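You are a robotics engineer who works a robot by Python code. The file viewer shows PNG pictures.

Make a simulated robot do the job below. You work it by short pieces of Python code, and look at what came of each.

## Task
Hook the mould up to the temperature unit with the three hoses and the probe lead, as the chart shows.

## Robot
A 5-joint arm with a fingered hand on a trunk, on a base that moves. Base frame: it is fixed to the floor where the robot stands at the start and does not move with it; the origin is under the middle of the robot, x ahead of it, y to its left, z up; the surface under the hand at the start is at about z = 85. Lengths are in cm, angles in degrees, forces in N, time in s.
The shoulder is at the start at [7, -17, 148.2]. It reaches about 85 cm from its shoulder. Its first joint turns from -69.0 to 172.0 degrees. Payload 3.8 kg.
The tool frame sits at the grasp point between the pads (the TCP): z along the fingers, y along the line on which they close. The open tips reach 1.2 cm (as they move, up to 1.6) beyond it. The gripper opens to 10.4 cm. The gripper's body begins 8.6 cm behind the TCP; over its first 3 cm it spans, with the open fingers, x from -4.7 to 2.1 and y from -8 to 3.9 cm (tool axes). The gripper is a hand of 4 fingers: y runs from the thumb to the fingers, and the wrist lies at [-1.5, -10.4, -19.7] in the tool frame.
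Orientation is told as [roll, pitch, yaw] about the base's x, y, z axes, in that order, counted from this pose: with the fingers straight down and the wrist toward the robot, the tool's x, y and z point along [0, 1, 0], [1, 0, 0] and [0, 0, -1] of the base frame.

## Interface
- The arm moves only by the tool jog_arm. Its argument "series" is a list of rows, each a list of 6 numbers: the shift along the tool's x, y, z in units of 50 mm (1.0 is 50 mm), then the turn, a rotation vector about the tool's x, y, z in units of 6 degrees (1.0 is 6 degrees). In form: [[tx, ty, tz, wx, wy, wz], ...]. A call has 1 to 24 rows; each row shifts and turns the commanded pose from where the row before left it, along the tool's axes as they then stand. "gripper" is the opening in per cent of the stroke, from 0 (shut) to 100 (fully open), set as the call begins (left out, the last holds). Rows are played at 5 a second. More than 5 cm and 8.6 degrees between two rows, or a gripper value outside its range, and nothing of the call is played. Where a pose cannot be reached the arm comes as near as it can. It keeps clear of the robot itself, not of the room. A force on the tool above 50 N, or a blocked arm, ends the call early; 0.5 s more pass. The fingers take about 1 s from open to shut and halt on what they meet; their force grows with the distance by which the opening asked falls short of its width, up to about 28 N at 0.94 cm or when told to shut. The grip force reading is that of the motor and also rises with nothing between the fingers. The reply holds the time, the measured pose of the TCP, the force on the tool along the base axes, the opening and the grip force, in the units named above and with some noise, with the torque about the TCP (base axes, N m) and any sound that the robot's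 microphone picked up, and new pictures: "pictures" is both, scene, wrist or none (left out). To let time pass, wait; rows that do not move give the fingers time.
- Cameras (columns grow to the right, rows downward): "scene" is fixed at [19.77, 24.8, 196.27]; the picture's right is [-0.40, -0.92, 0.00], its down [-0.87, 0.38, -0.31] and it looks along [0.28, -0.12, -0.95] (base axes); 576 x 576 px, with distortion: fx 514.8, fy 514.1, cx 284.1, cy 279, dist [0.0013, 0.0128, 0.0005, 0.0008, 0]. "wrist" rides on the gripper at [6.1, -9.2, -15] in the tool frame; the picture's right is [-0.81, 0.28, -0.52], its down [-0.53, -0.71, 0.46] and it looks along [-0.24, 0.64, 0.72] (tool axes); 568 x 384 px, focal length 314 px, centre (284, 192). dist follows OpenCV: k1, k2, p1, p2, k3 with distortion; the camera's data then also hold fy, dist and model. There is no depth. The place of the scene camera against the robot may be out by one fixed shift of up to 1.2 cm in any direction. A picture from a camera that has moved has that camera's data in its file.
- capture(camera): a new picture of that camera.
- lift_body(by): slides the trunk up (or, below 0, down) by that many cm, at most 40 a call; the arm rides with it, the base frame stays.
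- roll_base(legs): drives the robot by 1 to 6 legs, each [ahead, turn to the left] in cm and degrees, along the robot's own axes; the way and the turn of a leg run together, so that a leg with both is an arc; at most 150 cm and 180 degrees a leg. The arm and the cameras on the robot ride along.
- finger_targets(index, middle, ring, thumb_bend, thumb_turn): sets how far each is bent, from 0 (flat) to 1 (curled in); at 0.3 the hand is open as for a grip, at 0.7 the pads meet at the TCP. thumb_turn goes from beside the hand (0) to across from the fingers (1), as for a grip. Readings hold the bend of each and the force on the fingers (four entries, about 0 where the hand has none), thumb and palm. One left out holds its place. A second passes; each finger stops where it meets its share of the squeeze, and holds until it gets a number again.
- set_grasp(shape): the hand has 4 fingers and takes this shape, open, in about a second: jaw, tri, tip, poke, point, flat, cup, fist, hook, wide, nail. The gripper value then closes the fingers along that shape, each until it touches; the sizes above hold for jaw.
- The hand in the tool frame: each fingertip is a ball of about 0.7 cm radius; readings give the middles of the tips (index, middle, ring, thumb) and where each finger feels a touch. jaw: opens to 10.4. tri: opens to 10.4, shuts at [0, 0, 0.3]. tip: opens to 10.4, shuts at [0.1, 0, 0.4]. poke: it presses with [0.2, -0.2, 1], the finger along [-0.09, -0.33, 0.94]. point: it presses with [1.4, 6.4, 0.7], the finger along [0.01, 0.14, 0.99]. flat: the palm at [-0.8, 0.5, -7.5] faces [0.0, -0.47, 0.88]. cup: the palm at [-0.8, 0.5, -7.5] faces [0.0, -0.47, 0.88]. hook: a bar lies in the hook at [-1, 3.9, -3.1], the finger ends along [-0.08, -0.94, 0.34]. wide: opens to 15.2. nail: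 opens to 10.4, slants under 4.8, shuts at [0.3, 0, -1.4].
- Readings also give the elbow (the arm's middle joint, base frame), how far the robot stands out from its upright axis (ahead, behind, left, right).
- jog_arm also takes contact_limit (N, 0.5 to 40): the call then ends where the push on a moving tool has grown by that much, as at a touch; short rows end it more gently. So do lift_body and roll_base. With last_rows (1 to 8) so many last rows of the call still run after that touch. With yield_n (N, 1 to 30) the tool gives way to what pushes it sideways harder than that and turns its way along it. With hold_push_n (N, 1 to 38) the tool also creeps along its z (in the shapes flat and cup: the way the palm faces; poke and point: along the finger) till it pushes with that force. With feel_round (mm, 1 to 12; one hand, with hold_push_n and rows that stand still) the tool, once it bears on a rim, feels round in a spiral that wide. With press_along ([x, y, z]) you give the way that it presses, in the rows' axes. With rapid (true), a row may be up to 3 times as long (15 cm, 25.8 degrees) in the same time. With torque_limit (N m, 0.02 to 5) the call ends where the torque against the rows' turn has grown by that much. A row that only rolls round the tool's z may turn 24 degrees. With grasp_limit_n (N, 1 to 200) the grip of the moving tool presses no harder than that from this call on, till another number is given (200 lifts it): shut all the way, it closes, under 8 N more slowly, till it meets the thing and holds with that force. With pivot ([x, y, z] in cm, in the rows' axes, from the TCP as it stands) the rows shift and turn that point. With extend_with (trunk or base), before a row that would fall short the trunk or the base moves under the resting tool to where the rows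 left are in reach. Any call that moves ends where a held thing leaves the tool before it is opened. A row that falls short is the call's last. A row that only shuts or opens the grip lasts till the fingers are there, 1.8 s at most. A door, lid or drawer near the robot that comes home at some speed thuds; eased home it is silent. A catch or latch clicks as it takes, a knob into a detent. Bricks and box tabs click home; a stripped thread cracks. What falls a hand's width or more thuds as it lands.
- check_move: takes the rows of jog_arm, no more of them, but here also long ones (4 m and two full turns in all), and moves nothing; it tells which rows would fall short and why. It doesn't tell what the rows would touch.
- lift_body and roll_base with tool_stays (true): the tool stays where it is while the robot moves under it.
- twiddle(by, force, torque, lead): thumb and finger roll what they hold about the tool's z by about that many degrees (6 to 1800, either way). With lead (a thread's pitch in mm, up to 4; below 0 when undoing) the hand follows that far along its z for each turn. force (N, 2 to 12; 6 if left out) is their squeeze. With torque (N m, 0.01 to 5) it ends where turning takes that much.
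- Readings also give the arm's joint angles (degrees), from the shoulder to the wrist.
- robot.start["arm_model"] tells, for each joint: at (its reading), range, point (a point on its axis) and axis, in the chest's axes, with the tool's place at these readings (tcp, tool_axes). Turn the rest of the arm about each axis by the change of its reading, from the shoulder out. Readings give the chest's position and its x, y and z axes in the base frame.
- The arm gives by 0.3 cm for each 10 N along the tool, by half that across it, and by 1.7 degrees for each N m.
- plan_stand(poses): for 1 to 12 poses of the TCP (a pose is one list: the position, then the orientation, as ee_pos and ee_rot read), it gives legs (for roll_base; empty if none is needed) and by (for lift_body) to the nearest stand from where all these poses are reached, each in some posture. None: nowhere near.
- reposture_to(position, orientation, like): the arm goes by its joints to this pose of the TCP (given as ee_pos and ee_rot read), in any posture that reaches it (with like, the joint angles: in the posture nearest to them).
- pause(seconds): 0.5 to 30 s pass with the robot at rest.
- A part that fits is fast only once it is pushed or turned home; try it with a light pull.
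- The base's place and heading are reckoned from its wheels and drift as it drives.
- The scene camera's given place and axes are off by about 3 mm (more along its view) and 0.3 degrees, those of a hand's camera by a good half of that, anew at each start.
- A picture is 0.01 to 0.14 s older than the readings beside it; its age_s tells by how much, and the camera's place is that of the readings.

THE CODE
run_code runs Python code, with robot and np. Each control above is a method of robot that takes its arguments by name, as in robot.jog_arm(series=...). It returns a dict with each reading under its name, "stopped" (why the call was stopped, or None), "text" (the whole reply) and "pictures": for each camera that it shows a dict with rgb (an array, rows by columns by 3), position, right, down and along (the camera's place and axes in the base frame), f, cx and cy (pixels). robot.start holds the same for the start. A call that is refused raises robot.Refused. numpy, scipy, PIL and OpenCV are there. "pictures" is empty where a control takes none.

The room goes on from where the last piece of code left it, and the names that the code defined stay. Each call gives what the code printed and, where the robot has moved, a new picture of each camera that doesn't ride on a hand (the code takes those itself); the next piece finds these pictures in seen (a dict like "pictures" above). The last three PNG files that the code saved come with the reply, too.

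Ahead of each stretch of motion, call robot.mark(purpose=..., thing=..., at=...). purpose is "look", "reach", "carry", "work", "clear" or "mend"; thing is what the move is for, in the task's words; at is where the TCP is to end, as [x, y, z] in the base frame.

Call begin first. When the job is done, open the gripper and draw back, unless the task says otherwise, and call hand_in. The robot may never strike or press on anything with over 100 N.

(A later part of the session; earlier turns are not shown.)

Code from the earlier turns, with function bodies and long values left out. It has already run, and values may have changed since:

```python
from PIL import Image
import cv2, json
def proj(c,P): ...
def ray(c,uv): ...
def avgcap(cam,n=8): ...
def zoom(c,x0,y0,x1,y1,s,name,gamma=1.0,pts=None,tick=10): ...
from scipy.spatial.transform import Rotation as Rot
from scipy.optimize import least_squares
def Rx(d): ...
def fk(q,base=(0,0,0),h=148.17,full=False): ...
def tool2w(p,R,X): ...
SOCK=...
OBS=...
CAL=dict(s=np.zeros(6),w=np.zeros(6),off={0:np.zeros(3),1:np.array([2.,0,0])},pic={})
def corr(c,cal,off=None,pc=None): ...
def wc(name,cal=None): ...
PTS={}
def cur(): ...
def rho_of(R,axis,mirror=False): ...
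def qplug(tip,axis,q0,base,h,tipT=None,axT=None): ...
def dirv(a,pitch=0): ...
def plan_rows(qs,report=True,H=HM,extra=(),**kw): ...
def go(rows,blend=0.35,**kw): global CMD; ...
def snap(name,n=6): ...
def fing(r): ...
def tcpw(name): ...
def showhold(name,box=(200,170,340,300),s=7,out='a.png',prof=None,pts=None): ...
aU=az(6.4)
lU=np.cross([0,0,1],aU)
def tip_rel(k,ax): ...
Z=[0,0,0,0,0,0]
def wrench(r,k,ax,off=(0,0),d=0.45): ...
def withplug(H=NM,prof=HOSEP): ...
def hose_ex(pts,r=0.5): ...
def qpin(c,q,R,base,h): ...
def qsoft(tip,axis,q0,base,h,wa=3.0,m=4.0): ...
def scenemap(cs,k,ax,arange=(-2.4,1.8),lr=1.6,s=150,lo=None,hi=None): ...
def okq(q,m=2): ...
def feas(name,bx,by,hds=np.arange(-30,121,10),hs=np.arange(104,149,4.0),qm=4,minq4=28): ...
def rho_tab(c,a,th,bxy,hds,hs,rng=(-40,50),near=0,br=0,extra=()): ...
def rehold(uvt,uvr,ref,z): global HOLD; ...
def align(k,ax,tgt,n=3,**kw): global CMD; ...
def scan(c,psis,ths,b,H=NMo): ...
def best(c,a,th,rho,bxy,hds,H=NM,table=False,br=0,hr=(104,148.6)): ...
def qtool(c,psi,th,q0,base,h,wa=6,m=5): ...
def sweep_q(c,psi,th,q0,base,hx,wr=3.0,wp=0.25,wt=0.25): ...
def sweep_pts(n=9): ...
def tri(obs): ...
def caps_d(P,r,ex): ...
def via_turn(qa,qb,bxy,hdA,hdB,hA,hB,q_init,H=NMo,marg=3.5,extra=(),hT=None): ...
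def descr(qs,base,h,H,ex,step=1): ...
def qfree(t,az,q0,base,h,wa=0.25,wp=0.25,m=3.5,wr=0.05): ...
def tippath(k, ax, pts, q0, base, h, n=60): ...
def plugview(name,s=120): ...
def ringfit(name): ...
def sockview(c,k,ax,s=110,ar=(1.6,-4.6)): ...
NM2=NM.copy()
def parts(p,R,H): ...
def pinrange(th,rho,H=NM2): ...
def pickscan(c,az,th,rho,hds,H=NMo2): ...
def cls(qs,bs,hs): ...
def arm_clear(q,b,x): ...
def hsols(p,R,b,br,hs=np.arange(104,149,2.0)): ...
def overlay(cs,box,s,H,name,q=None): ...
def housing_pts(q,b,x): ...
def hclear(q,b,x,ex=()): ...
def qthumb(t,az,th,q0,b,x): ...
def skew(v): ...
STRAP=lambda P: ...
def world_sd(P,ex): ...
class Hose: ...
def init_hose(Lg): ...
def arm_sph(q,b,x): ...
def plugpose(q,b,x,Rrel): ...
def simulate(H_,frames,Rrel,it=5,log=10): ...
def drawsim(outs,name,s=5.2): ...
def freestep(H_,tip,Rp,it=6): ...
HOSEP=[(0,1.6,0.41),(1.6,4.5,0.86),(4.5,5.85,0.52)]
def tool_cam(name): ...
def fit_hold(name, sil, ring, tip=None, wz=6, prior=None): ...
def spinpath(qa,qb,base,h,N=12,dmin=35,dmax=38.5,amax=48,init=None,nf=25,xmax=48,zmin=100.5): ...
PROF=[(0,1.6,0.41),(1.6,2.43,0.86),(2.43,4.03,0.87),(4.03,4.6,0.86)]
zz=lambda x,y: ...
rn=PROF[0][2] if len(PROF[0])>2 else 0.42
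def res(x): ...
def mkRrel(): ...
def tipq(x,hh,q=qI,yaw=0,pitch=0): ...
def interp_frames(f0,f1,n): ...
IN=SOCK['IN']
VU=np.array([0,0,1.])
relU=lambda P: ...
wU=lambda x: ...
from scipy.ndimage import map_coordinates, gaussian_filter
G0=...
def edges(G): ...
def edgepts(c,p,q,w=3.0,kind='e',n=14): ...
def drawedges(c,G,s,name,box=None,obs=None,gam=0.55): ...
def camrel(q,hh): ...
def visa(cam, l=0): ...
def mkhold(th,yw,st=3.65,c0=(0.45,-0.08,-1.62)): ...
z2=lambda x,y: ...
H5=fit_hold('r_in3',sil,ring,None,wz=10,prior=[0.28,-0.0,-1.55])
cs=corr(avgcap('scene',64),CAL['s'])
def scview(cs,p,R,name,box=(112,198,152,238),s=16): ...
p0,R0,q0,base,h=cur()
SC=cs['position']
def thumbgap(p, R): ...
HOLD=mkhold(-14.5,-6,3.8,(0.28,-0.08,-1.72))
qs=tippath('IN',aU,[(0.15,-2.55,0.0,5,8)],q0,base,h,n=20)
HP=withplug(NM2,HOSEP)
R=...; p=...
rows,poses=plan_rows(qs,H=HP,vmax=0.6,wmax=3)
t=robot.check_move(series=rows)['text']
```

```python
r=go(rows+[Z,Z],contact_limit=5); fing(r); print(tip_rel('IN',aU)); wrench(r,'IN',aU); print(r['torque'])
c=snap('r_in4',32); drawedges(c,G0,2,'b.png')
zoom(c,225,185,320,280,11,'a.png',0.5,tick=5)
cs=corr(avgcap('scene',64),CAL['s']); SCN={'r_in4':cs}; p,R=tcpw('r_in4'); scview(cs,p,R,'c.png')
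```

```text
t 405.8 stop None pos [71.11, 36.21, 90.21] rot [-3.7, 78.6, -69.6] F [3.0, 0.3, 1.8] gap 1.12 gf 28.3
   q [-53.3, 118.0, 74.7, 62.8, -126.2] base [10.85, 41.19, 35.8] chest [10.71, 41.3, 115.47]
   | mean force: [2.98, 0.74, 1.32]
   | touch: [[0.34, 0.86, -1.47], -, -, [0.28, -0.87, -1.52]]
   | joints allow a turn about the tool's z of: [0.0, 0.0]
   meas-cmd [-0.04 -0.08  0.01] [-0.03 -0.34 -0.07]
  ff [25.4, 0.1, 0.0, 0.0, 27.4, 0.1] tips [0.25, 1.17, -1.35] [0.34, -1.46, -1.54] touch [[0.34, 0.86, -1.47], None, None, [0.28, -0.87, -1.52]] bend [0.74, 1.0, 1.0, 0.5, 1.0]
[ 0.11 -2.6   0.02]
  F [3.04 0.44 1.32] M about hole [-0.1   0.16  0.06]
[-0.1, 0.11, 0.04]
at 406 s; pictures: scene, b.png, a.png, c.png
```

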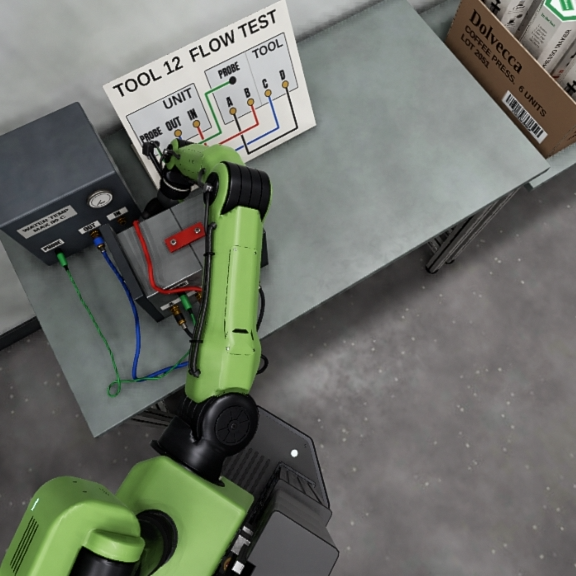

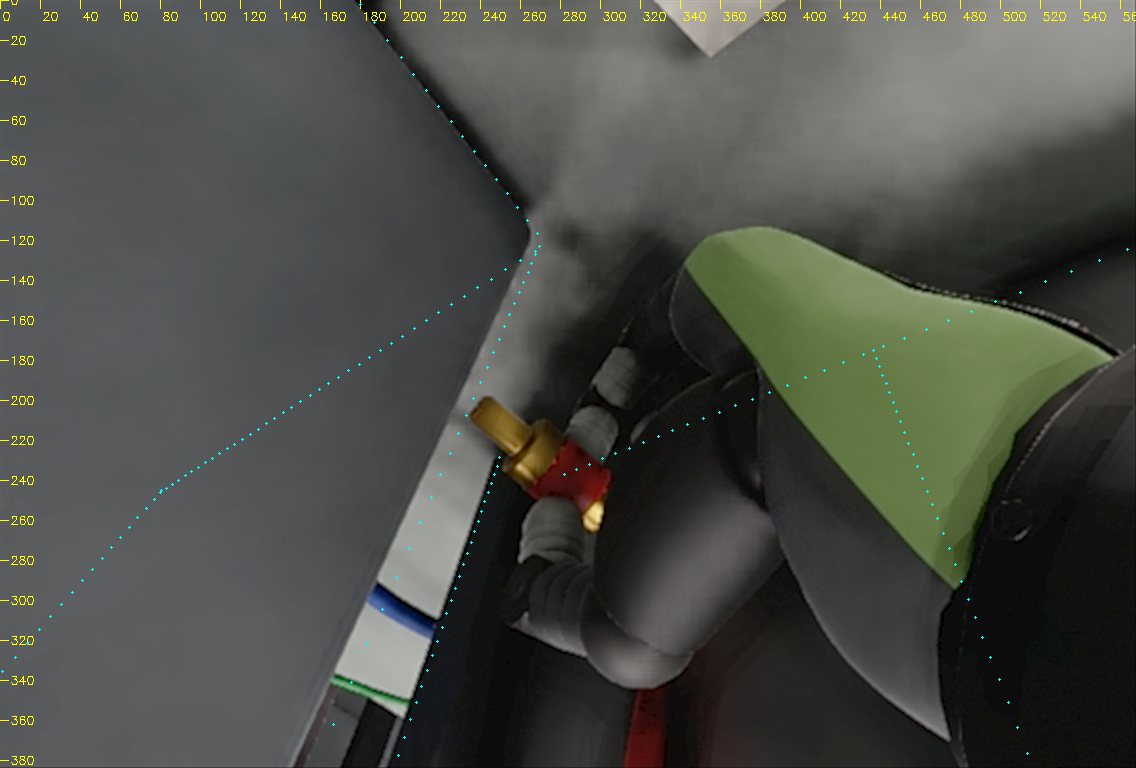

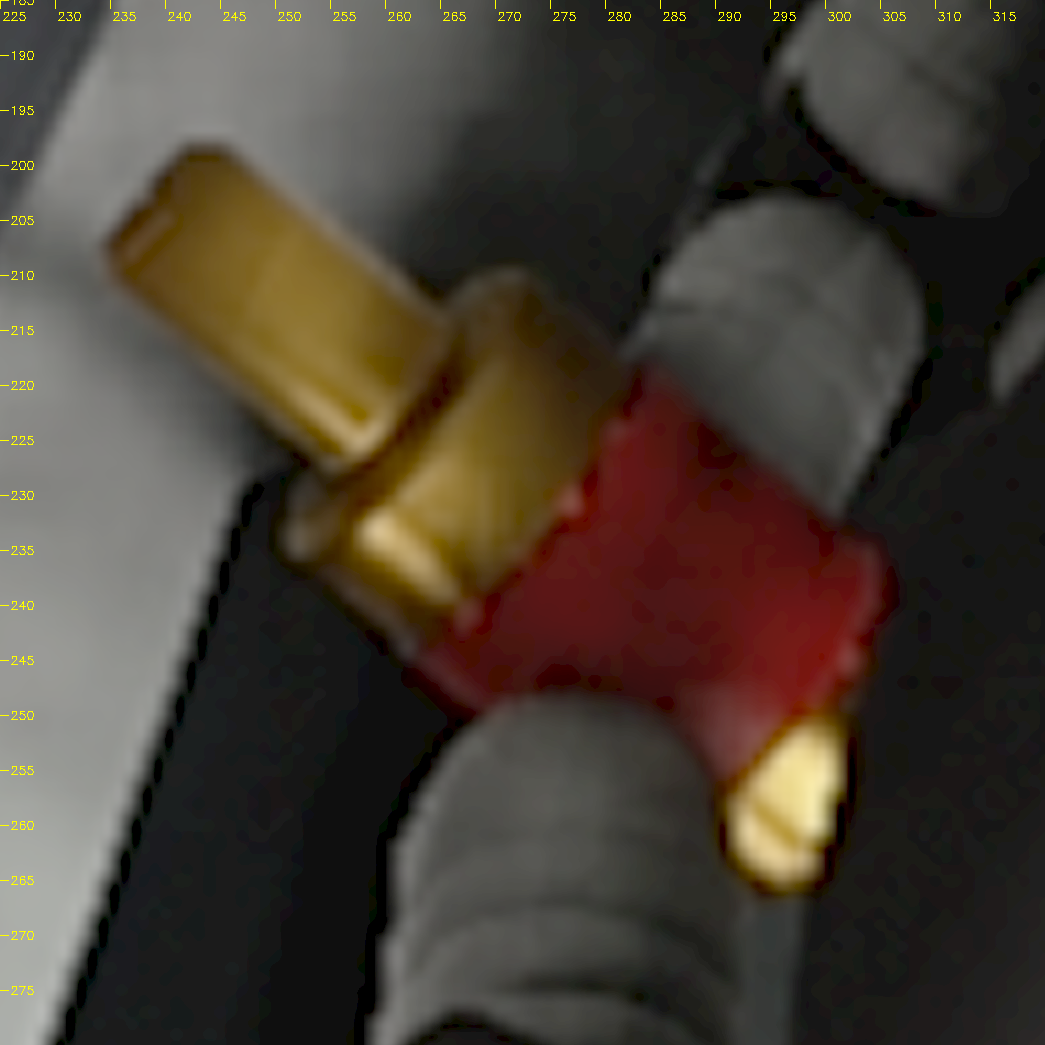

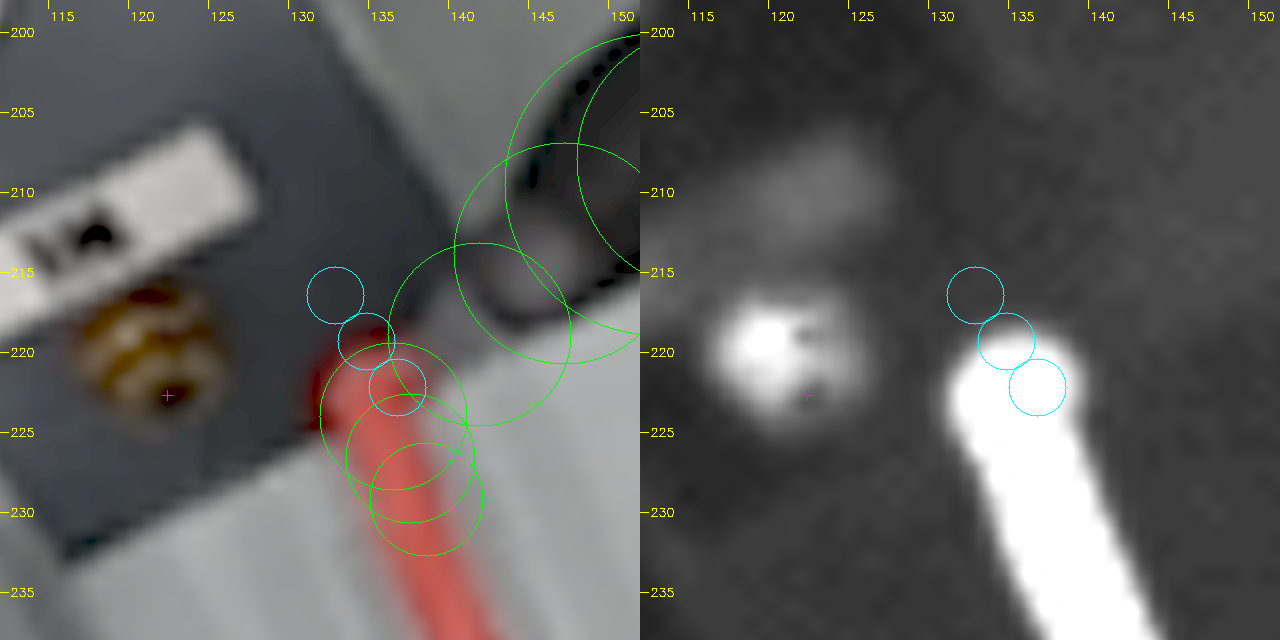

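```python
z2=lambda x,y:(225+x/11,185+y/11)
sil=[(*z2(250,158),rn),(*z2(340,230),rn),(*z2(430,305),rn),(*z2(122,290),rn),(*z2(210,367),rn),(*z2(300,450),rn),(*z2(550,280),0.86),(*z2(620,340),0.86),(*z2(740,435),0.87),(*z2(840,522),0.87),(*z2(300,568),0.86),(*z2(385,640),0.86),(*z2(455,705),0.87)]
ring=[(*z2(430,640),2.43,0.87),(*z2(500,582),2.43,0.87),(*z2(560,505),2.43,0.87),(*z2(607,425),2.43,0.87),(*z2(635,375),2.43,0.87),(*z2(727,785),4.03,0.87),(*z2(775,740),4.03,0.87),(*z2(815,705),4.03,0.87)]
H6=fit_hold('r_in4',sil,ring,z2(160,205),wz=10,prior=[0.3,-0.1,-1.55]); print(H6); HOLD=H6
showhold('r_in4',(220,180,340,290),7,'a.png',PROF)
p,R=tcpw('r_in4'); print(relU(p+R@HOLD['tip']),(R@HOLD['ax'])@np.c_[aU,lU,VU], parts(p,R,NM2),relU(wc('r_in4')['position']))
S_=wc('S'); drawedges(S_,G0,5,'b.png',(0,90,240,330))
drawedges(wc('W1'),G0,2,'c.png')
```

```text
theta 6.7 yaw 13.6 station 3.53 dy -0.01 dn -0.10 res [ 0.05  0.06  0.05  0.02  0.04  0.08  0.07  0.06  0.06  0.04  0.07  0.08  0.1   0.01  0.07  0.06  0.   -0.02 -0.1  -0.07 -0.02  0.   -0.06  0.04]
{'tip': array([ 3.72,  0.72, -1.25]), 'ax': array([0.97, 0.24, 0.11])}
[[-0.38 -1.63 -1.38]] [ 0.89  0.36 -0.27] (array([3.57, 2.95, 0.69, 2.3 , 5.07, 3.93, 1.27]), array([28, 57, 24, 35, 30, 58,  5])) [[  5.8  -11.86  11.07]]
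at 406 s; pictures: a.png, b.png, c.png
```

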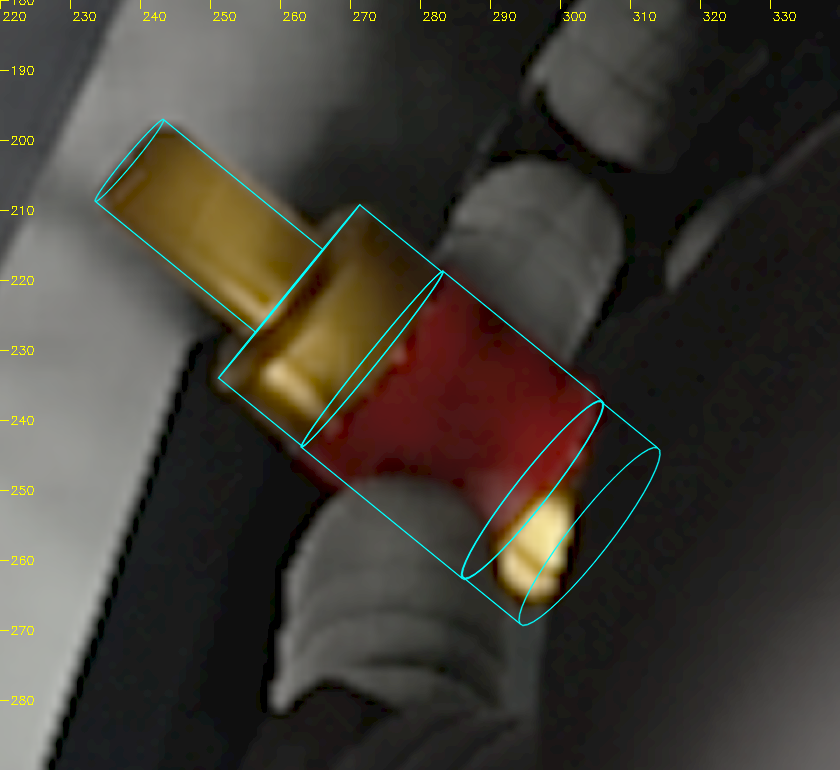

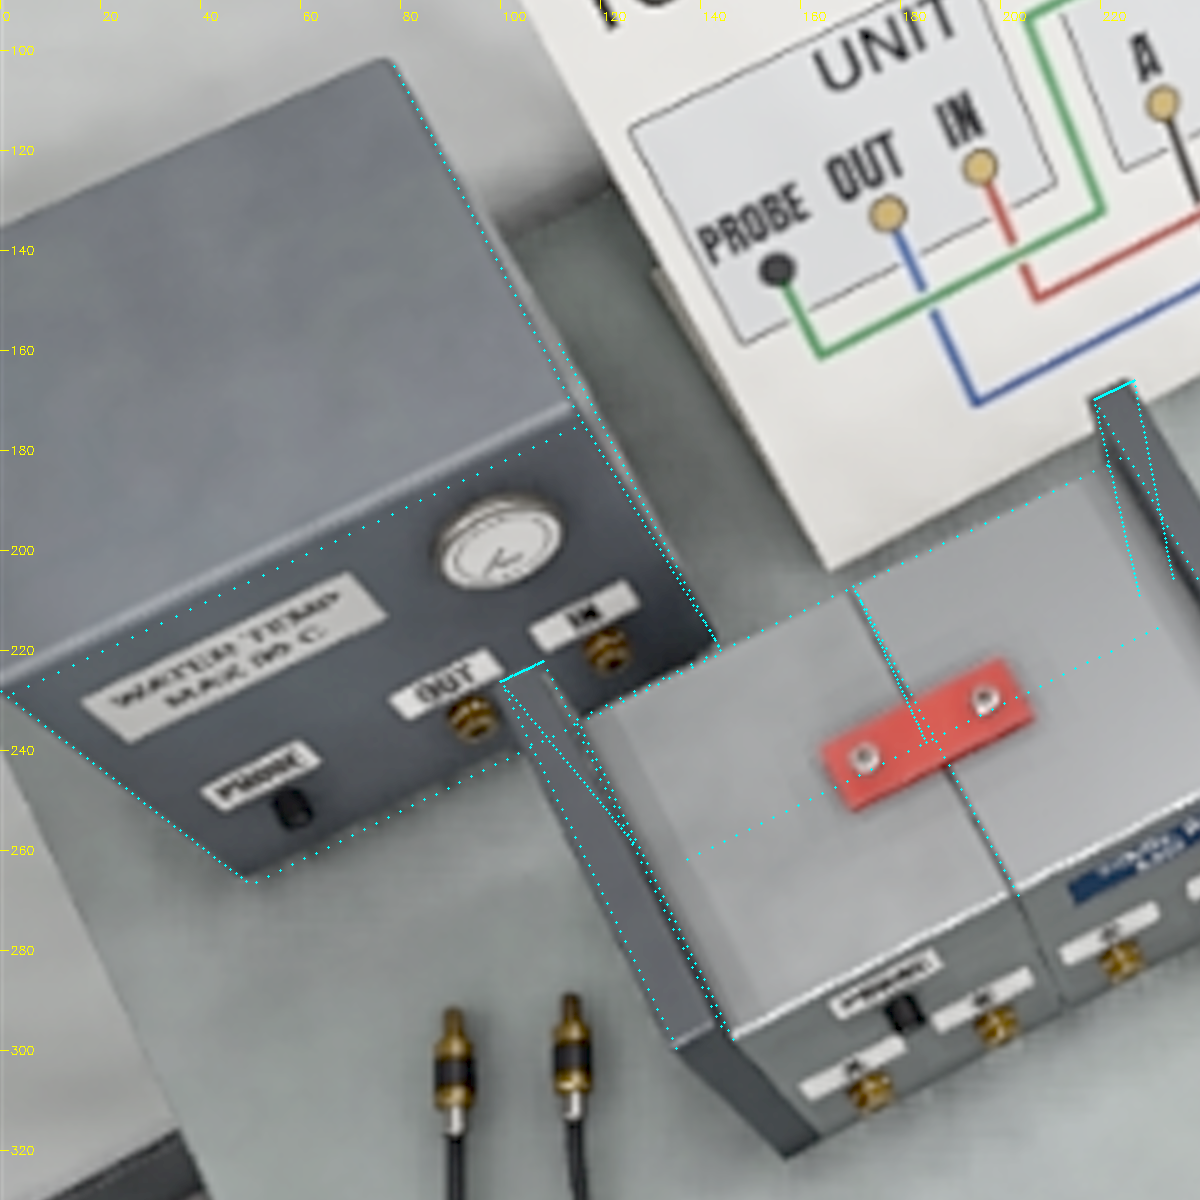

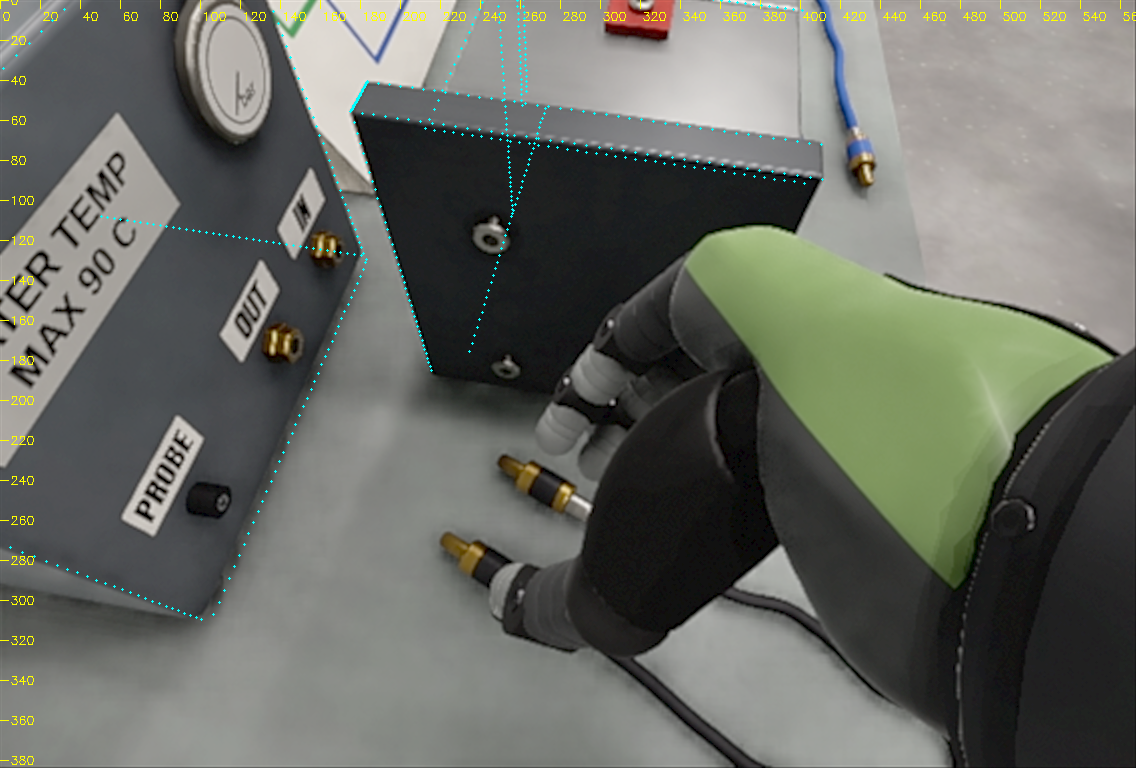

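```python
def rectplug(name,H,s=14,nw=22,st=(-0.6,4.9),gam=0.6):
    # image sampled along the plug's projected axis, in a virtual camera that looks at the plug's middle
    c=wc(name); p,R=tcpw(name); t=p+R@H['tip']; ax=R@H['ax']; m=t-ax*2.4; o=c['position']; d=(m-o); D=np.linalg.norm(d); d/=D
    e1=-(ax-d*(ax@d)); e1/=np.linalg.norm(e1); e2=np.cross(d,e1); k=200
    X=np.arange(-2.9,2.3,1/k); Y=np.arange(-1.25,1.25,1/k); XX,YY=np.meshgrid(X,Y); P=m+XX[...,None]*e1+YY[...,None]*e2
    uv=proj(c,P.reshape(-1,3)).reshape(XX.shape+(2,)); im=np.dstack([map_coordinates(c['rgb'][...,i].astype(float),[uv[...,1],uv[...,0]],order=3) for i in range(3)]).clip(0,255)
    return im,X,Y,dict(m=m,e1=e1,e2=e2,d=d,D=D,o=o)
def showrect(im,X,Y,name,curves=()):
    a=(255*(im/255.)**0.6).astype(np.uint8).copy(); g=im[...,1]/(im[...,0]+8); b=np.dstack([np.clip(g*330,0,255).astype(np.uint8)]*3).copy()
    for q in (a,b):
        for x in np.arange(-2.5,2.3,0.5): i=int((x-X[0])*200); cv2.line(q,(i,0),(i,10),(0,255,255),1); cv2.putText(q,'%g'%x,(i+2,22),0,0.4,(0,255,255),1)
        for y in np.arange(-1,1.1,0.5): i=int((y-Y[0])*200); cv2.line(q,(0,i),(10,i),(0,255,255),1); cv2.putText(q,'%g'%y,(12,i+4),0,0.4,(0,255,255),1)
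        for C in curves:
            for x,y in C: cv2.circle(q,(int((x-X[0])*200),int((y-Y[0])*200)),1,(0,255,255),-1)
    Image.fromarray(np.vstack([a,b])).save(name)
c=snap('r_in4',96); print(c['rgb'].dtype)
im,X,Y,V=rectplug('r_in4',H6); showrect(im,X,Y,'a.png'); print(V['D'])
im2,X,Y,V2=rectplug('r_in3',H5); showrect(im2,X,Y,'b.png')
```

```text
uint8
17.213739700885977
at 406 s; pictures: a.png, b.png
```

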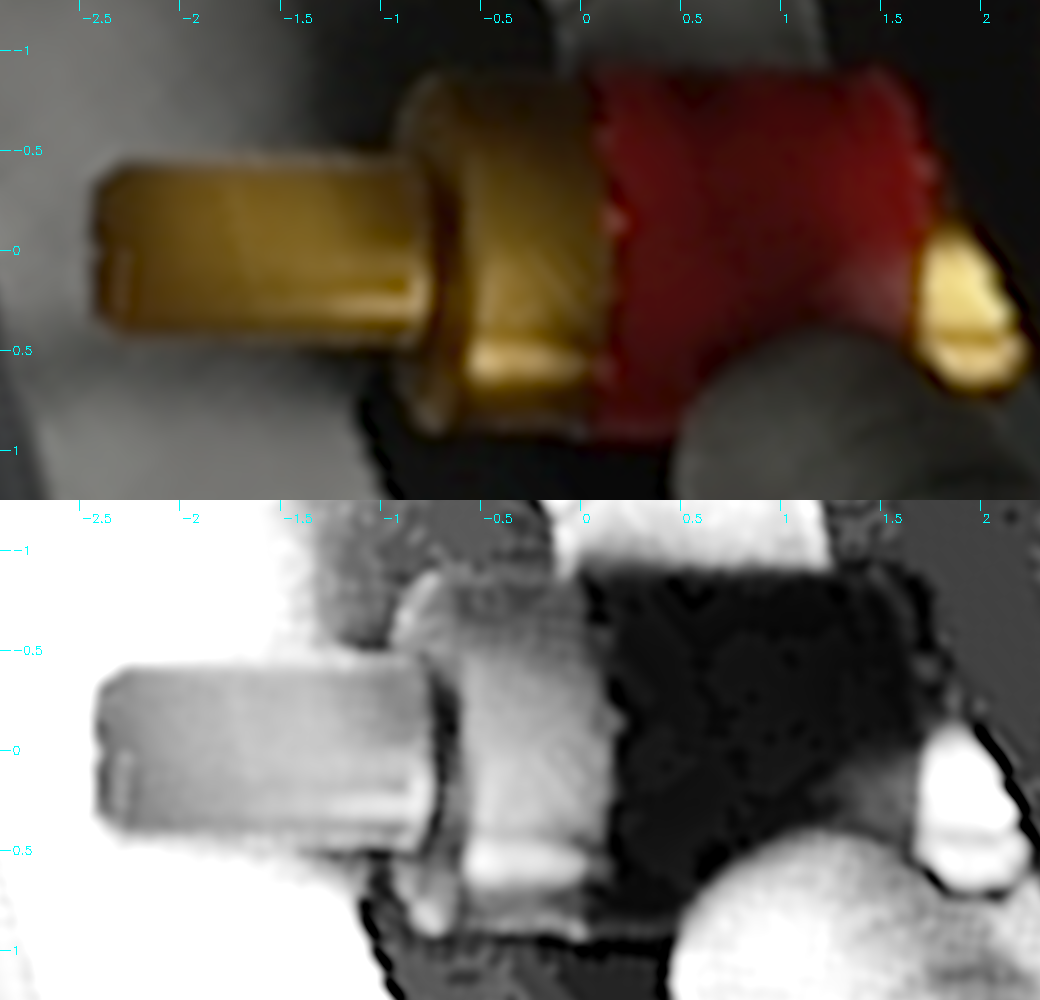

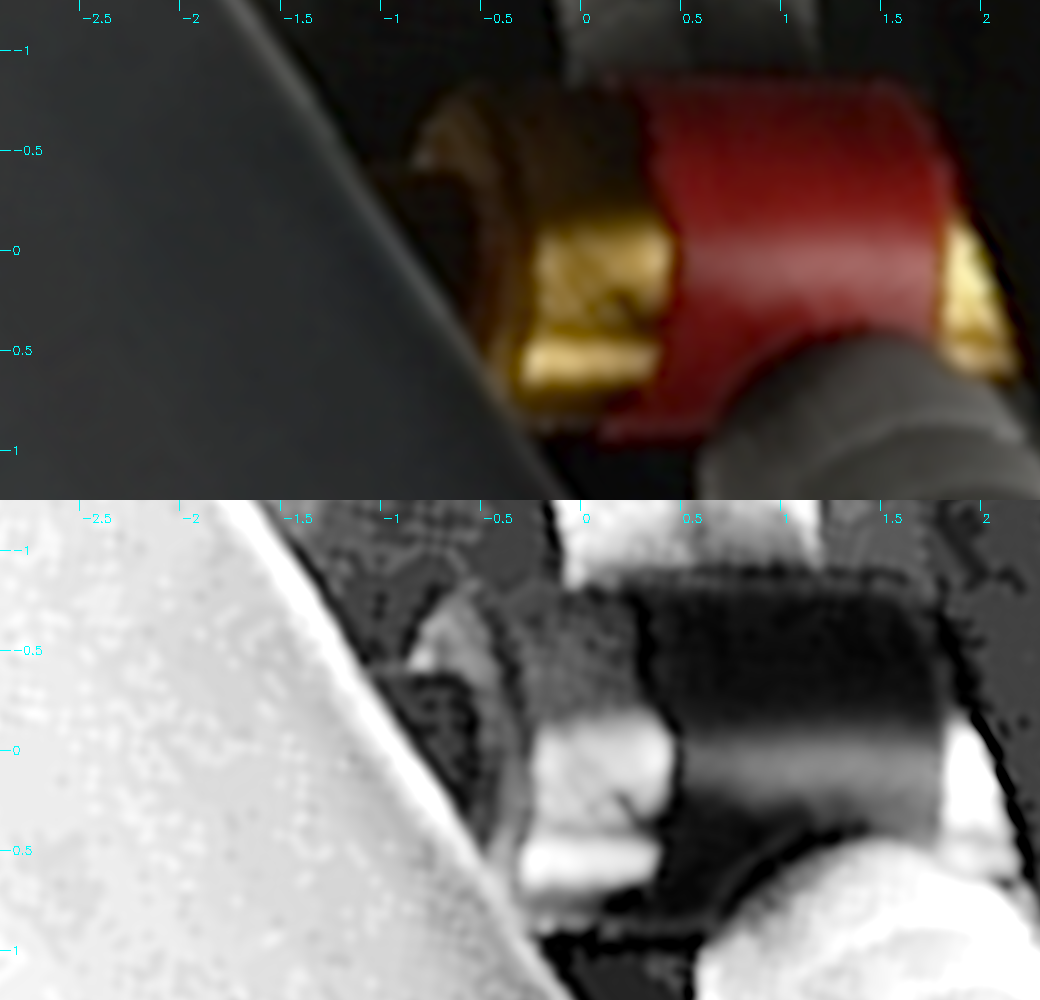

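```python
def hold_from(name,V,xr,yr,slope,stilt,yp=-0.1,xp=0.3):
    p,R=tcpw(name); e=V['e1']+V['e2']*slope; e/=np.linalg.norm(e); ax=-e*np.sqrt(1-stilt**2)-V['d']*stilt; u=V['m']+V['e1']*xr+V['e2']*yr-V['o']; u/=np.linalg.norm(u)
    a=R.T@ax; o=R.T@(V['o']-p); u=R.T@u
    lam,s_=np.linalg.solve(np.array([[u[0],-a[0]],[u[1],-a[1]]]),np.array([xp-o[0],yp-o[1]])); c_=o+lam*u
    print('depth %.2f'%lam,'pinch',c_-a*s_,'station %.2f'%(2.43+s_),'theta %.1f yaw %.1f'%(np.degrees(np.arctan2(a[2],a[0])),np.degrees(np.arcsin(a[1]))))
    return dict(tip=c_+a*2.43,ax=a)
H7=hold_from('r_in4',V,0.02,0.0,0.003,0.195); print(H7); HOLD=H7
p,R=tcpw('r_in4'); print(relU(p+R@HOLD['tip']),(R@HOLD['ax'])@np.c_[aU,lU,VU])
H5b=hold_from('r_in3',V2,0.13,0.03,-0.01,0.39,yp=0.0)
showhold('r_in4',(220,180,340,290),7,'a.png',PROF)
# edge observations: picture -> edge -> rough end points (pixels)
ED={'W1':dict(U_fr=((141,22),(177,118)),P_bo=((179,62),(215,182)),P_to=((185,59.5),(405,88)),P_ti=((190,43),(405,71))),
 'h9':dict(U_fr=((271,21),(247,104)),P_bo=((332,34),(263,203))),
 'f4':dict(P_bo=((268,53),(216,176))),
 'S':dict(U_fr=((124,186),(141,215)),U_fl=((5,232),(45,262)),P_to=((102,231),(133,296)),B_tb=((120,232),(218,185)),B_ph=((171,210),(183,232))),
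 'r_mid3':dict(U_rb=((137,101),(178,121)),U_fb=((181,128),(176,148)),P_bo=((208,166),(180,222)),P_to=((180,234),(262,263)),P_ti=((184,227),(262,256)),B_tb=((245,100),(199,215)),B_tl=((200,223),(252,242)),B_ph=((221,168),(255,182)),R_bo=((260,35),(239,68)),R_ti=((250,97),(335,136)),U_lt=((30,266),(103,289))),
 'r_in0':dict(U_ft=((298,53),(272,75)),U_lt=((5,68),(143,175)),U_fr=((310,4),(305,42)),P_bo=((298,80),(290,128)),P_to=((292,135),(311,157)),B_tb=((318,124),(495,3)),B_pv=((385,33),(405,62)),B_ph=((410,69),(430,105)),B_tl=((315,130),(326,143))),
 'r_in1':dict(U_ft=((5,341),(236,213)),U_fr=((264,40),(260,110)),P_bo=((237,217),(233,260)),P_to=((235,267),(255,282)),B_tb=((487,146),(564,110)),B_pv=((369,80),(386,109))),
 'r_in2':dict(U_fr=((262,80),(259,150)),U_rb=((215,5),(258,64)),B_tb=((350,331),(408,315)),B_tl=((279,360),(318,381))),
 'r_in3':dict(U_fr=((261,115),(254,378)),U_rb=((181,5),(256,100))),
 'r_in4':dict(U_fr=((262,128),(168,335)),U_rb=((187,5),(262,102)),P_bo=((246,233),(197,378)))}
EO={}
for nm,d in ED.items():
    EO[nm]={}
    for k,(a_,b_) in d.items():
        uv,rr=edgepts(wc(nm),a_,b_,2.5 if nm!='S' else 1.5,'l' if k in('B_pv','B_ph') else 'e'); EO[nm][k]=uv; print(nm,k,uv.ravel(),'%.2f'%rr)
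drawedges(wc('r_in4'),G0,2,'b.png',obs=EO['r_in4']); drawedges(wc('r_in1'),G0,2,'c.png',obs=EO['r_in1'])
```

```text
depth 17.08 pinch [ 0.3  -0.1  -1.63] station 3.57 theta -0.3 yaw 9.0
{'tip': array([ 3.82,  0.46, -1.65]), 'ax': array([ 0.99,  0.16, -0.  ])}
[[-0.18 -1.91 -1.04]] [ 0.95  0.28 -0.16]
depth 16.97 pinch [ 0.3   0.   -1.59] station 3.50 theta -6.9 yaw -1.9
W1 U_fr [143.03  25.15 176.59 114.24] 0.02
W1 P_bo [178.29  66.88 213.   177.93] 0.05
W1 P_to [193.14  58.37 397.2   86.54] 0.13
W1 P_ti [197.9   42.32 397.49  68.71] 0.06
h9 U_fr [270.74  24.14 247.55 100.95] 0.03
h9 P_bo [328.95  39.8  263.1  196.  ] 0.03
f4 P_bo [264.56  56.72 215.4  170.57] 0.08
S U_fr [125.04 186.78 141.46 213.34] 0.08
S U_fl [  6.12 233.49  43.09 261.57] 0.03
S P_to [101.66 234.01 130.77 294.22] 0.06
S B_tb [123.46 230.24 214.21 186.06] 0.13
S B_ph [171.3  210.86 182.42 231.3 ] 0.05
r_mid3 U_rb [139.52  99.54 176.79 119.76] 0.55
r_mid3 U_fb [181.6  128.91 176.34 147.33] 0.08
r_mid3 P_bo [207.05 168.02 181.15 220.07] 0.04
r_mid3 P_to [182.68 235.73 258.13 264.63] 0.11
r_mid3 P_ti [186.7  228.28 259.04 255.45] 0.03
r_mid3 B_tb [244.41 104.53 199.46 210.42] 0.06
r_mid3 B_tl [201.93 223.47 249.92 241.94] 0.04
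r_mid3 B_ph [222.7  167.32 254.   180.97] 0.03
r_mid3 R_bo [258.58  35.75 239.14  66.43] 0.05
r_mid3 R_ti [253.27  97.87 331.43 135.77] 0.04
r_mid3 U_lt [ 32.09 268.45  99.91 289.7 ] 0.02
r_in0 U_ft [297.88  54.75 273.64  75.06] 0.06
r_in0 U_lt [  9.97  71.77 137.57 171.82] 0.07
r_in0 U_fr [310.98   5.51 305.36  40.67] 0.07
r_in0 P_bo [297.1   81.61 290.02 126.24] 0.04
r_in0 P_to [292.68 135.79 310.32 156.21] 0.05
r_in0 B_tb [324.81 120.39 489.62   8.7 ] 0.07
r_in0 B_pv [385.57  34.14 404.06  61.12] 0.14
r_in0 B_ph [409.79  70.8  428.92 103.92] 0.04
r_in0 B_tl [315.39 130.46 325.61 142.54] 0.00
r_in1 U_ft [ 13.2  336.34 227.73 217.53] 0.10
r_in1 U_fr [264.5   42.54 261.64 107.59] 0.09
r_in1 P_bo [236.42 218.5  232.03 258.36] 0.07
r_in1 P_to [235.18 268.25 253.99 281.85] 0.03
r_in1 B_tb [489.24 143.62 560.61 109.92] 0.03
r_in1 B_pv [369.38  81.17 385.28 108.03] 0.10
r_in2 U_fr [261.56  82.49 259.2  147.5 ] 0.04
r_in2 U_rb [216.63   7.04 257.06  61.46] 0.11
r_in2 B_tb [352.15 330.7  405.42 313.72] 0.04
r_in2 B_tl [279.92 361.64 316.31 380.81] 0.07
r_in3 U_fr [262.04 124.43 254.21 368.61] 0.10
r_in3 U_rb [182.49   9.33 253.58  96.4 ] 0.11
r_in4 U_fr [258.18 135.18 170.68 327.3 ] 0.04
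r_in4 U_rb [191.63   6.95 261.31  97.  ] 0.01
r_in4 P_bo [243.66 237.98 196.79 372.16] 0.05
at 406 s; pictures: a.png, b.png, c.png
```

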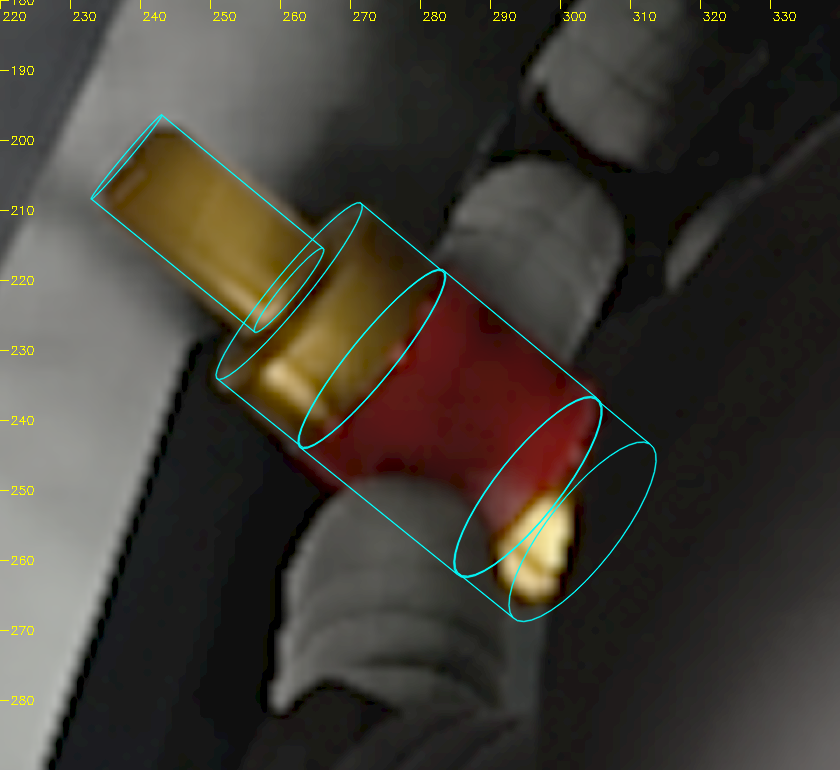

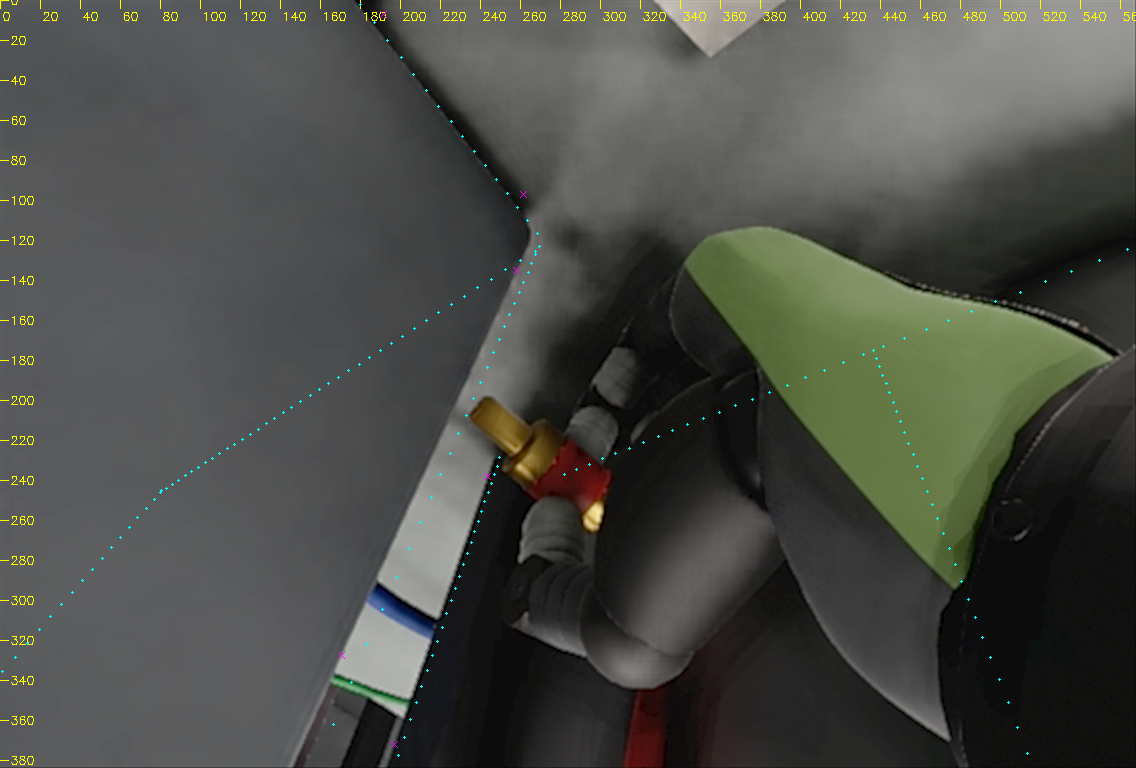

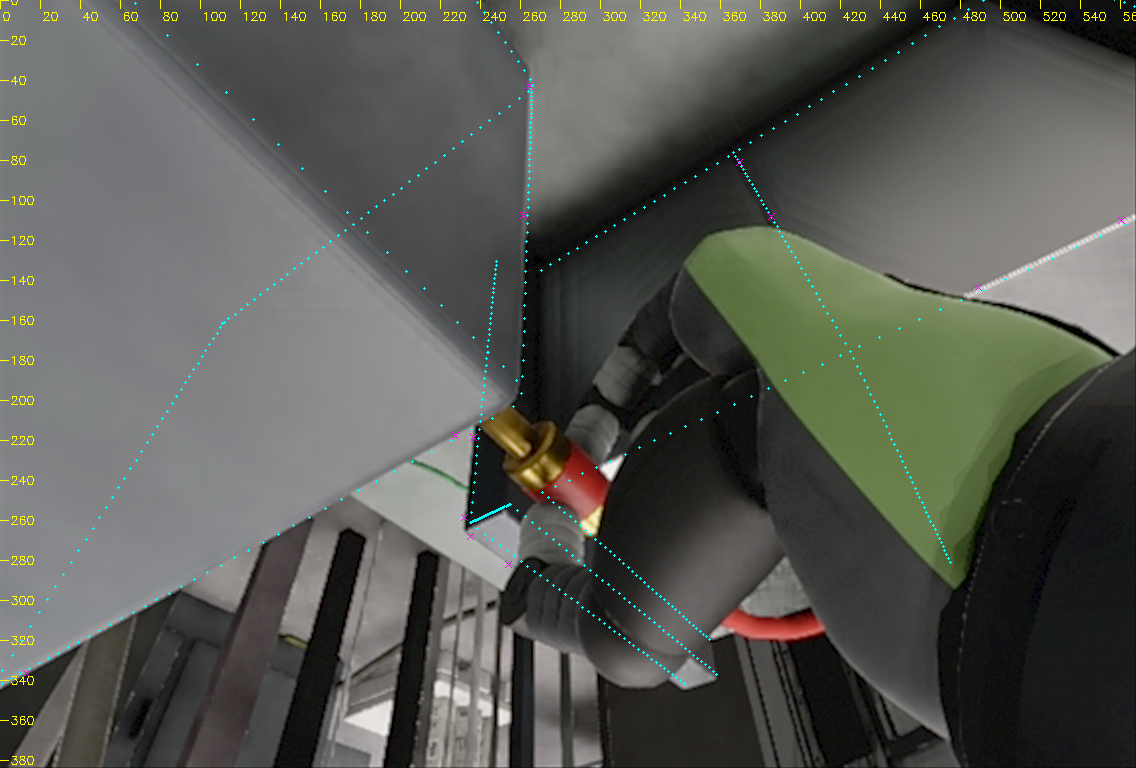

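```python
PO={nm:{k:v for k,v in OBS[nm].items() if k in ('IN','OUT','UP','INtl','INtr','INbl','INbr','OUTtl','OUTtr','OUTbl','OUTbr','UPtl','UPtr','UPbl','UPbr')} for nm in ('W1','h9','f4','S')}
PO['r_mid3']=dict(IN=(175.3,158.0),OUT=(169.3,185.0),UP=(159.3,213.8))
PO['h9'].update(IN=(241.5,122.5))
GK=list(G0); GS=dict(af=.5,lr=.5,ll=.5,vt=.5,vb=.3,r=.3,uy=.3,ma=.5,ml=.5,my=.5,pt=.2,pw=.1,bb=.2,bt=.2,pl=.2,mw=.3,zt=.05,plen=.1)
def adj(c,x):
    d=dict(c); Rr=Rot.from_rotvec(x[3:],degrees=True).as_matrix(); d['position']=c['position']+np.c_[aU,lU,VU]@x[:3]
    for k in ('right','down','along'): d[k]=Rr@np.array(c[k])
    return d
def edres(c,G,obs):
    E,cu=edges(G); o=c['position']; out=[]
    for k,uv in obs.items():
        A,B,r_=E[k]; n=np.cross(A-o,B-A); n/=np.linalg.norm(n); n*=np.sign(n@(A-cu))
        n2=np.cross(A+n*r_-o,B-A); n2/=np.linalg.norm(n2); n2*=np.sign(n2@n); v=ray(c,uv); v/=np.linalg.norm(v,axis=1)[:,None]
        out+=list(v@n2*c['f']*(0.4 if k in('U_rb','U_fb') else 1))
    return np.array(out)
def bundle(NMS,verbose=True):
    C={nm:wc(nm) for nm in NMS}; ng=len(GK); slot=[nm for nm in NMS if nm.startswith('r_in')]
    def unpack(x):
        G=dict(zip(GK,x[:ng])); com=x[ng:ng+6]; per={nm:x[ng+6+6*i:ng+12+6*i] for i,nm in enumerate(NMS)}; return G,com,per
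    def res(x,pr=False):
        G,com,per=unpack(x); out=[[(G[k]-G0[k])/GS[k]*0.5 for k in GK],com/np.array([.6,.6,.3,.4,.4,.4])*0.5]
        for nm in NMS:
            s_=np.array([.07,.07,.05,.12,.12,.12]) if nm in slot else np.array([.5,.5,.3,.4,.4,.4]); out.append(per[nm]/s_*0.5)
            c=adj(C[nm],per[nm]+(com if nm in slot else 0)); e=edres(c,G,EO[nm]); out.append(e); pp=np.zeros(0)
            if nm in PO: pp=(proj(c,[PTS[k] for k in PO[nm]])-np.array(list(PO[nm].values()))).ravel(); out.append(pp)
            if pr: print(nm,'pose',(per[nm]+(com if nm in slot else 0)).round(2),'\n   ',dict(zip(EO[nm],e.reshape(-1,2).round(1).tolist())),'pts rms %.2f'%(np.sqrt((pp**2).mean()) if len(pp) else 0))
        return np.concatenate(out)
    s=least_squares(res,np.r_[[G0[k] for k in GK],np.zeros(6+6*len(NMS))],loss='soft_l1',f_scale=0.7); G,com,per=unpack(s.x)
    if verbose: res(s.x,True); print({k:round(float(v),2) for k,v in G.items()}); print('common',com)
    return G,{nm:adj(C[nm],per[nm]+(com if nm in slot else 0)) for nm in NMS},s
G1,CB,sb=bundle(list(EO))
def seen_from(nm,P):
    # a point measured in this picture's raw camera frame, moved with the fitted camera
    c0=wc(nm); c1=CB[nm]; M0=np.array([c0['right'],c0['down'],c0['along']]); M1=np.array([c1['right'],c1['down'],c1['along']]); return c1['position']+M1.T@(M0@(P-c0['position']))
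p,R=tcpw('r_in4'); print('tip',relU(p+R@HOLD['tip']),'->',relU(seen_from('r_in4',p+R@HOLD['tip'])))
```

```text
W1 pose [-0.02 -0.   -0.   -0.01 -0.03  0.05] 
    {'U_fr': [-0.0, 0.1], 'P_bo': [0.3, 0.2], 'P_to': [-0.1, 0.2], 'P_ti': [-0.6, -0.0]} pts rms 0.24
h9 pose [ 0.1  -0.01 -0.02  0.07  0.07 -0.26] 
    {'U_fr': [-0.0, -0.1], 'P_bo': [0.1, 0.0]} pts rms 0.21
f4 pose [ 0.19 -0.02 -0.23 -0.11 -0.13 -0.32] 
    {'P_bo': [-0.1, 0.4]} pts rms 0.39
S pose [-0.07 -0.1  -0.16  0.13 -0.03 -0.09] 
    {'U_fr': [0.2, 0.4], 'U_fl': [0.1, -0.1], 'P_to': [-0.1, -0.4], 'B_tb': [-0.4, -0.2], 'B_ph': [0.1, 0.2]} pts rms 0.24
r_mid3 pose [-0.09 -0.02 -0.27  0.15  0.04  0.06] 
    {'U_rb': [0.6, -0.6], 'U_fb': [-0.2, -0.1], 'P_bo': [-0.3, -0.3], 'P_to': [0.3, 0.8], 'P_ti': [-0.0, -0.4], 'B_tb': [0.1, -0.0], 'B_tl': [0.1, -0.1], 'B_ph': [-0.1, -0.2], 'R_bo': [-0.2, 0.1], 'R_ti': [-0.3, 0.3], 'U_lt': [0.1, 0.0]} pts rms 0.78
r_in0 pose [-0.29  0.2  -0.13 -0.   -0.   -0.26] 
    {'U_ft': [0.1, -0.0], 'U_lt': [0.1, -0.0], 'U_fr': [-0.2, -0.8], 'P_bo': [-0.1, 0.1], 'P_to': [0.5, 0.4], 'B_tb': [0.4, 0.3], 'B_pv': [0.1, -0.2], 'B_ph': [-0.4, -0.2], 'B_tl': [0.2, 0.4]} pts rms 0.00
r_in1 pose [-0.4   0.19 -0.17 -0.06  0.01 -0.26] 
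    {'U_ft': [0.1, -0.1], 'U_fr': [0.1, -0.1], 'P_bo': [0.0, -0.0], 'P_to': [0.3, 0.3], 'B_tb': [-0.0, -0.2], 'B_pv': [0.2, 0.3]} pts rms 0.00
r_in2 pose [-0.34  0.15 -0.14 -0.07  0.02 -0.21] 
    {'U_fr': [0.1, -0.1], 'U_rb': [-0.2, -0.2], 'B_tb': [-0.0, 0.0], 'B_tl': [-0.2, 0.1]} pts rms 0.00
r_in3 pose [-0.21  0.18 -0.16 -0.08 -0.05 -0.26] 
    {'U_fr': [0.3, 0.0], 'U_rb': [-0.5, -0.5]} pts rms 0.00
r_in4 pose [-0.37  0.27 -0.12  0.01  0.09 -0.14] 
    {'U_fr': [-0.2, 0.2], 'U_rb': [0.5, 0.4], 'P_bo': [-0.1, -0.2]} pts rms 0.00
{'af': 1.33, 'lr': -4.38, 'll': 19.37, 'vt': 16.51, 'vb': -5.88, 'r': 0.44, 'uy': 0.14, 'ma': -5.36, 'ml': 3.59, 'my': -0.38, 'pt': 12.18, 'pw': 1.9, 'bb': 2.04, 'bt': 10.13, 'pl': 13.88, 'mw': 27.76, 'zt': -6.11, 'plen': 17.0}
common [-0.33  0.2  -0.14 -0.04  0.01 -0.22]
tip [[-0.18 -1.91 -1.04]] -> [[-0.54 -1.62 -1.15]]
at 406 s; pictures: none, as the robot has not moved
```

```python
def tipcov(sb,NMS,nm,P):
    ng=len(GK); i=NMS.index(nm); C0=wc(nm); M0=np.array([C0['right'],C0['down'],C0['along']])
    def f(x):
        c1=adj(C0,x[ng:ng+6]+x[ng+6+6*i:ng+12+6*i]); return relU(c1['position']+np.array([c1['right'],c1['down'],c1['along']]).T@(M0@(P-C0['position'])))[0]
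    J=np.array([(f(sb.x+np.eye(len(sb.x))[j]*1e-4)-f(sb.x))/1e-4 for j in range(len(sb.x))]).T; Cv=np.linalg.inv(sb.jac.T@sb.jac)*0.25; return np.sqrt(np.diag(J@Cv@J.T)),dict(zip(GK,np.sqrt(np.diag(Cv))[:ng].round(2)))
print(tipcov(sb,list(EO),'r_in4',p+R@HOLD['tip']))
DL=np.array([-0.36,0.27,-0.11]); SOCK['INx']=IN-np.c_[aU,lU,VU]@DL
print(tip_rel('INx',aU))
p0,R0,q0,base,h=cur(); a_=(R0@HOLD['ax'])@np.c_[aU,lU,VU]; print('yaw',np.degrees(np.arctan2(a_[1],a_[0])),'pitch',np.degrees(np.arcsin(a_[2])))
def true_parts(q,H=NM2):
    p,R=fk(q,base,h); return parts(p+np.c_[aU,lU,VU]@(DL+[0.2,0,0]),R,H)
def tq(x,yaw,pitch,q=None): return qplug(SOCK['INx']+aU*x[0]+lU*x[1]+[0,0,x[2]],dirv(6.4+yaw,pitch),q0 if q is None else q,base,h)
print('now',true_parts(q0))
for x,yaw,pitch in (((-0.2,0,0),16.5,-9),((-0.2,0,0),13,-7),((-0.2,0,0),10,-5),((0.3,0,0),13,-7),((0.3,0,0),8,-4),((0.8,0,0),8,-4),((1.6,0,0),16,-9),((1.6,0,0),12,-9),((1.6,0,0),8,-9)):
    q=tq(x,yaw,pitch); cl,ix=true_parts(q); cm=camrel(q,h)+DL; print(x,yaw,pitch,q.round(0),cl,ix[2:4],'hous %.1f'%hclear(q,base,h),'vis %.2f'%(visa(cm)+0.15),'thumb %.2f'%thumbgap(*fk(q,base,h)))
```

```text
(array([0.07, 0.11, 0.11]), {'af': np.float64(0.06), 'lr': np.float64(0.08), 'll': np.float64(0.1), 'vt': np.float64(0.11), 'vb': np.float64(0.19), 'r': np.float64(0.17), 'uy': np.float64(0.21), 'ma': np.float64(0.04), 'ml': np.float64(0.05), 'my': np.float64(0.17), 'pt': np.float64(0.06), 'pw': np.float64(0.04), 'bb': np.float64(0.05), 'bt': np.float64(0.07), 'pl': np.float64(0.05), 'mw': np.float64(0.12), 'zt': np.float64(0.05), 'plen': np.float64(0.1)})
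[-0.64 -1.6  -1.21]
yaw 16.35861868571263 pitch -9.46160138274772
now (array([3.27, 2.88, 0.48, 2.31, 5.3 , 3.99, 0.98]), array([28, 57, 24, 35, 32, 58,  5]))
(-0.2, 0, 0) 16.5 -9 [ -51.  120.   76.   62. -124.] [1.95 4.62 0.88 1.17 3.56 4.38 2.32] [24 35] hous 3.0 vis -1.64 thumb 0.14
(-0.2, 0, 0) 13 -7 [ -49.  116.   80.   57. -124.] [1.78 3.09 0.58 1.61 3.87 5.08 2.08] [49 35] hous 1.9 vis -0.59 thumb 0.30
(-0.2, 0, 0) 10 -5 [ -47.  113.   83.   53. -124.] [1.64 1.85 0.18 1.98 4.16 5.74 1.85] [49  8] hous 0.9 vis 0.15 thumb 0.48
(0.3, 0, 0) 13 -7 [ -50.  118.   79.   57. -123.] [2.08 3.71 1.11 1.11 3.53 4.81 2.16] [49 35] hous 2.4 vis -1.00 thumb 0.27
(0.3, 0, 0) 8 -4 [ -46.  112.   84.   51. -123.] [1.86 1.77 0.27 1.62 3.97 5.58 1.8 ] [55  8] hous 0.6 vis 0.24 thumb 0.54
(0.8, 0, 0) 8 -4 [ -47.  114.   83.   51. -122.] [2.18 2.34 0.76 1.18 3.65 5.25 1.89] [55  8] hous 1.2 vis -0.09 thumb 0.51
(1.6, 0, 0) 16 -9 [ -53.  124.   73.   62. -123.] [ 3.07  6.75  2.75 -0.55  2.6   3.58  2.6 ] [24 35] hous 4.6 vis -3.66 thumb 0.05
(1.6, 0, 0) 12 -9 [ -51.  121.   76.   59. -120.] [ 2.99  5.7   2.34 -0.25  2.65  3.85  2.5 ] [49 35] hous 3.8 vis -2.50 thumb 0.03
(1.6, 0, 0) 8 -9 [ -49.  119.   79.   55. -117.] [2.93 4.65 1.78 0.06 2.72 4.27 2.38] [49 35] hous 3.0 vis -1.57 thumb 0.03
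at 406 s; pictures: none, as the robot has not moved
```

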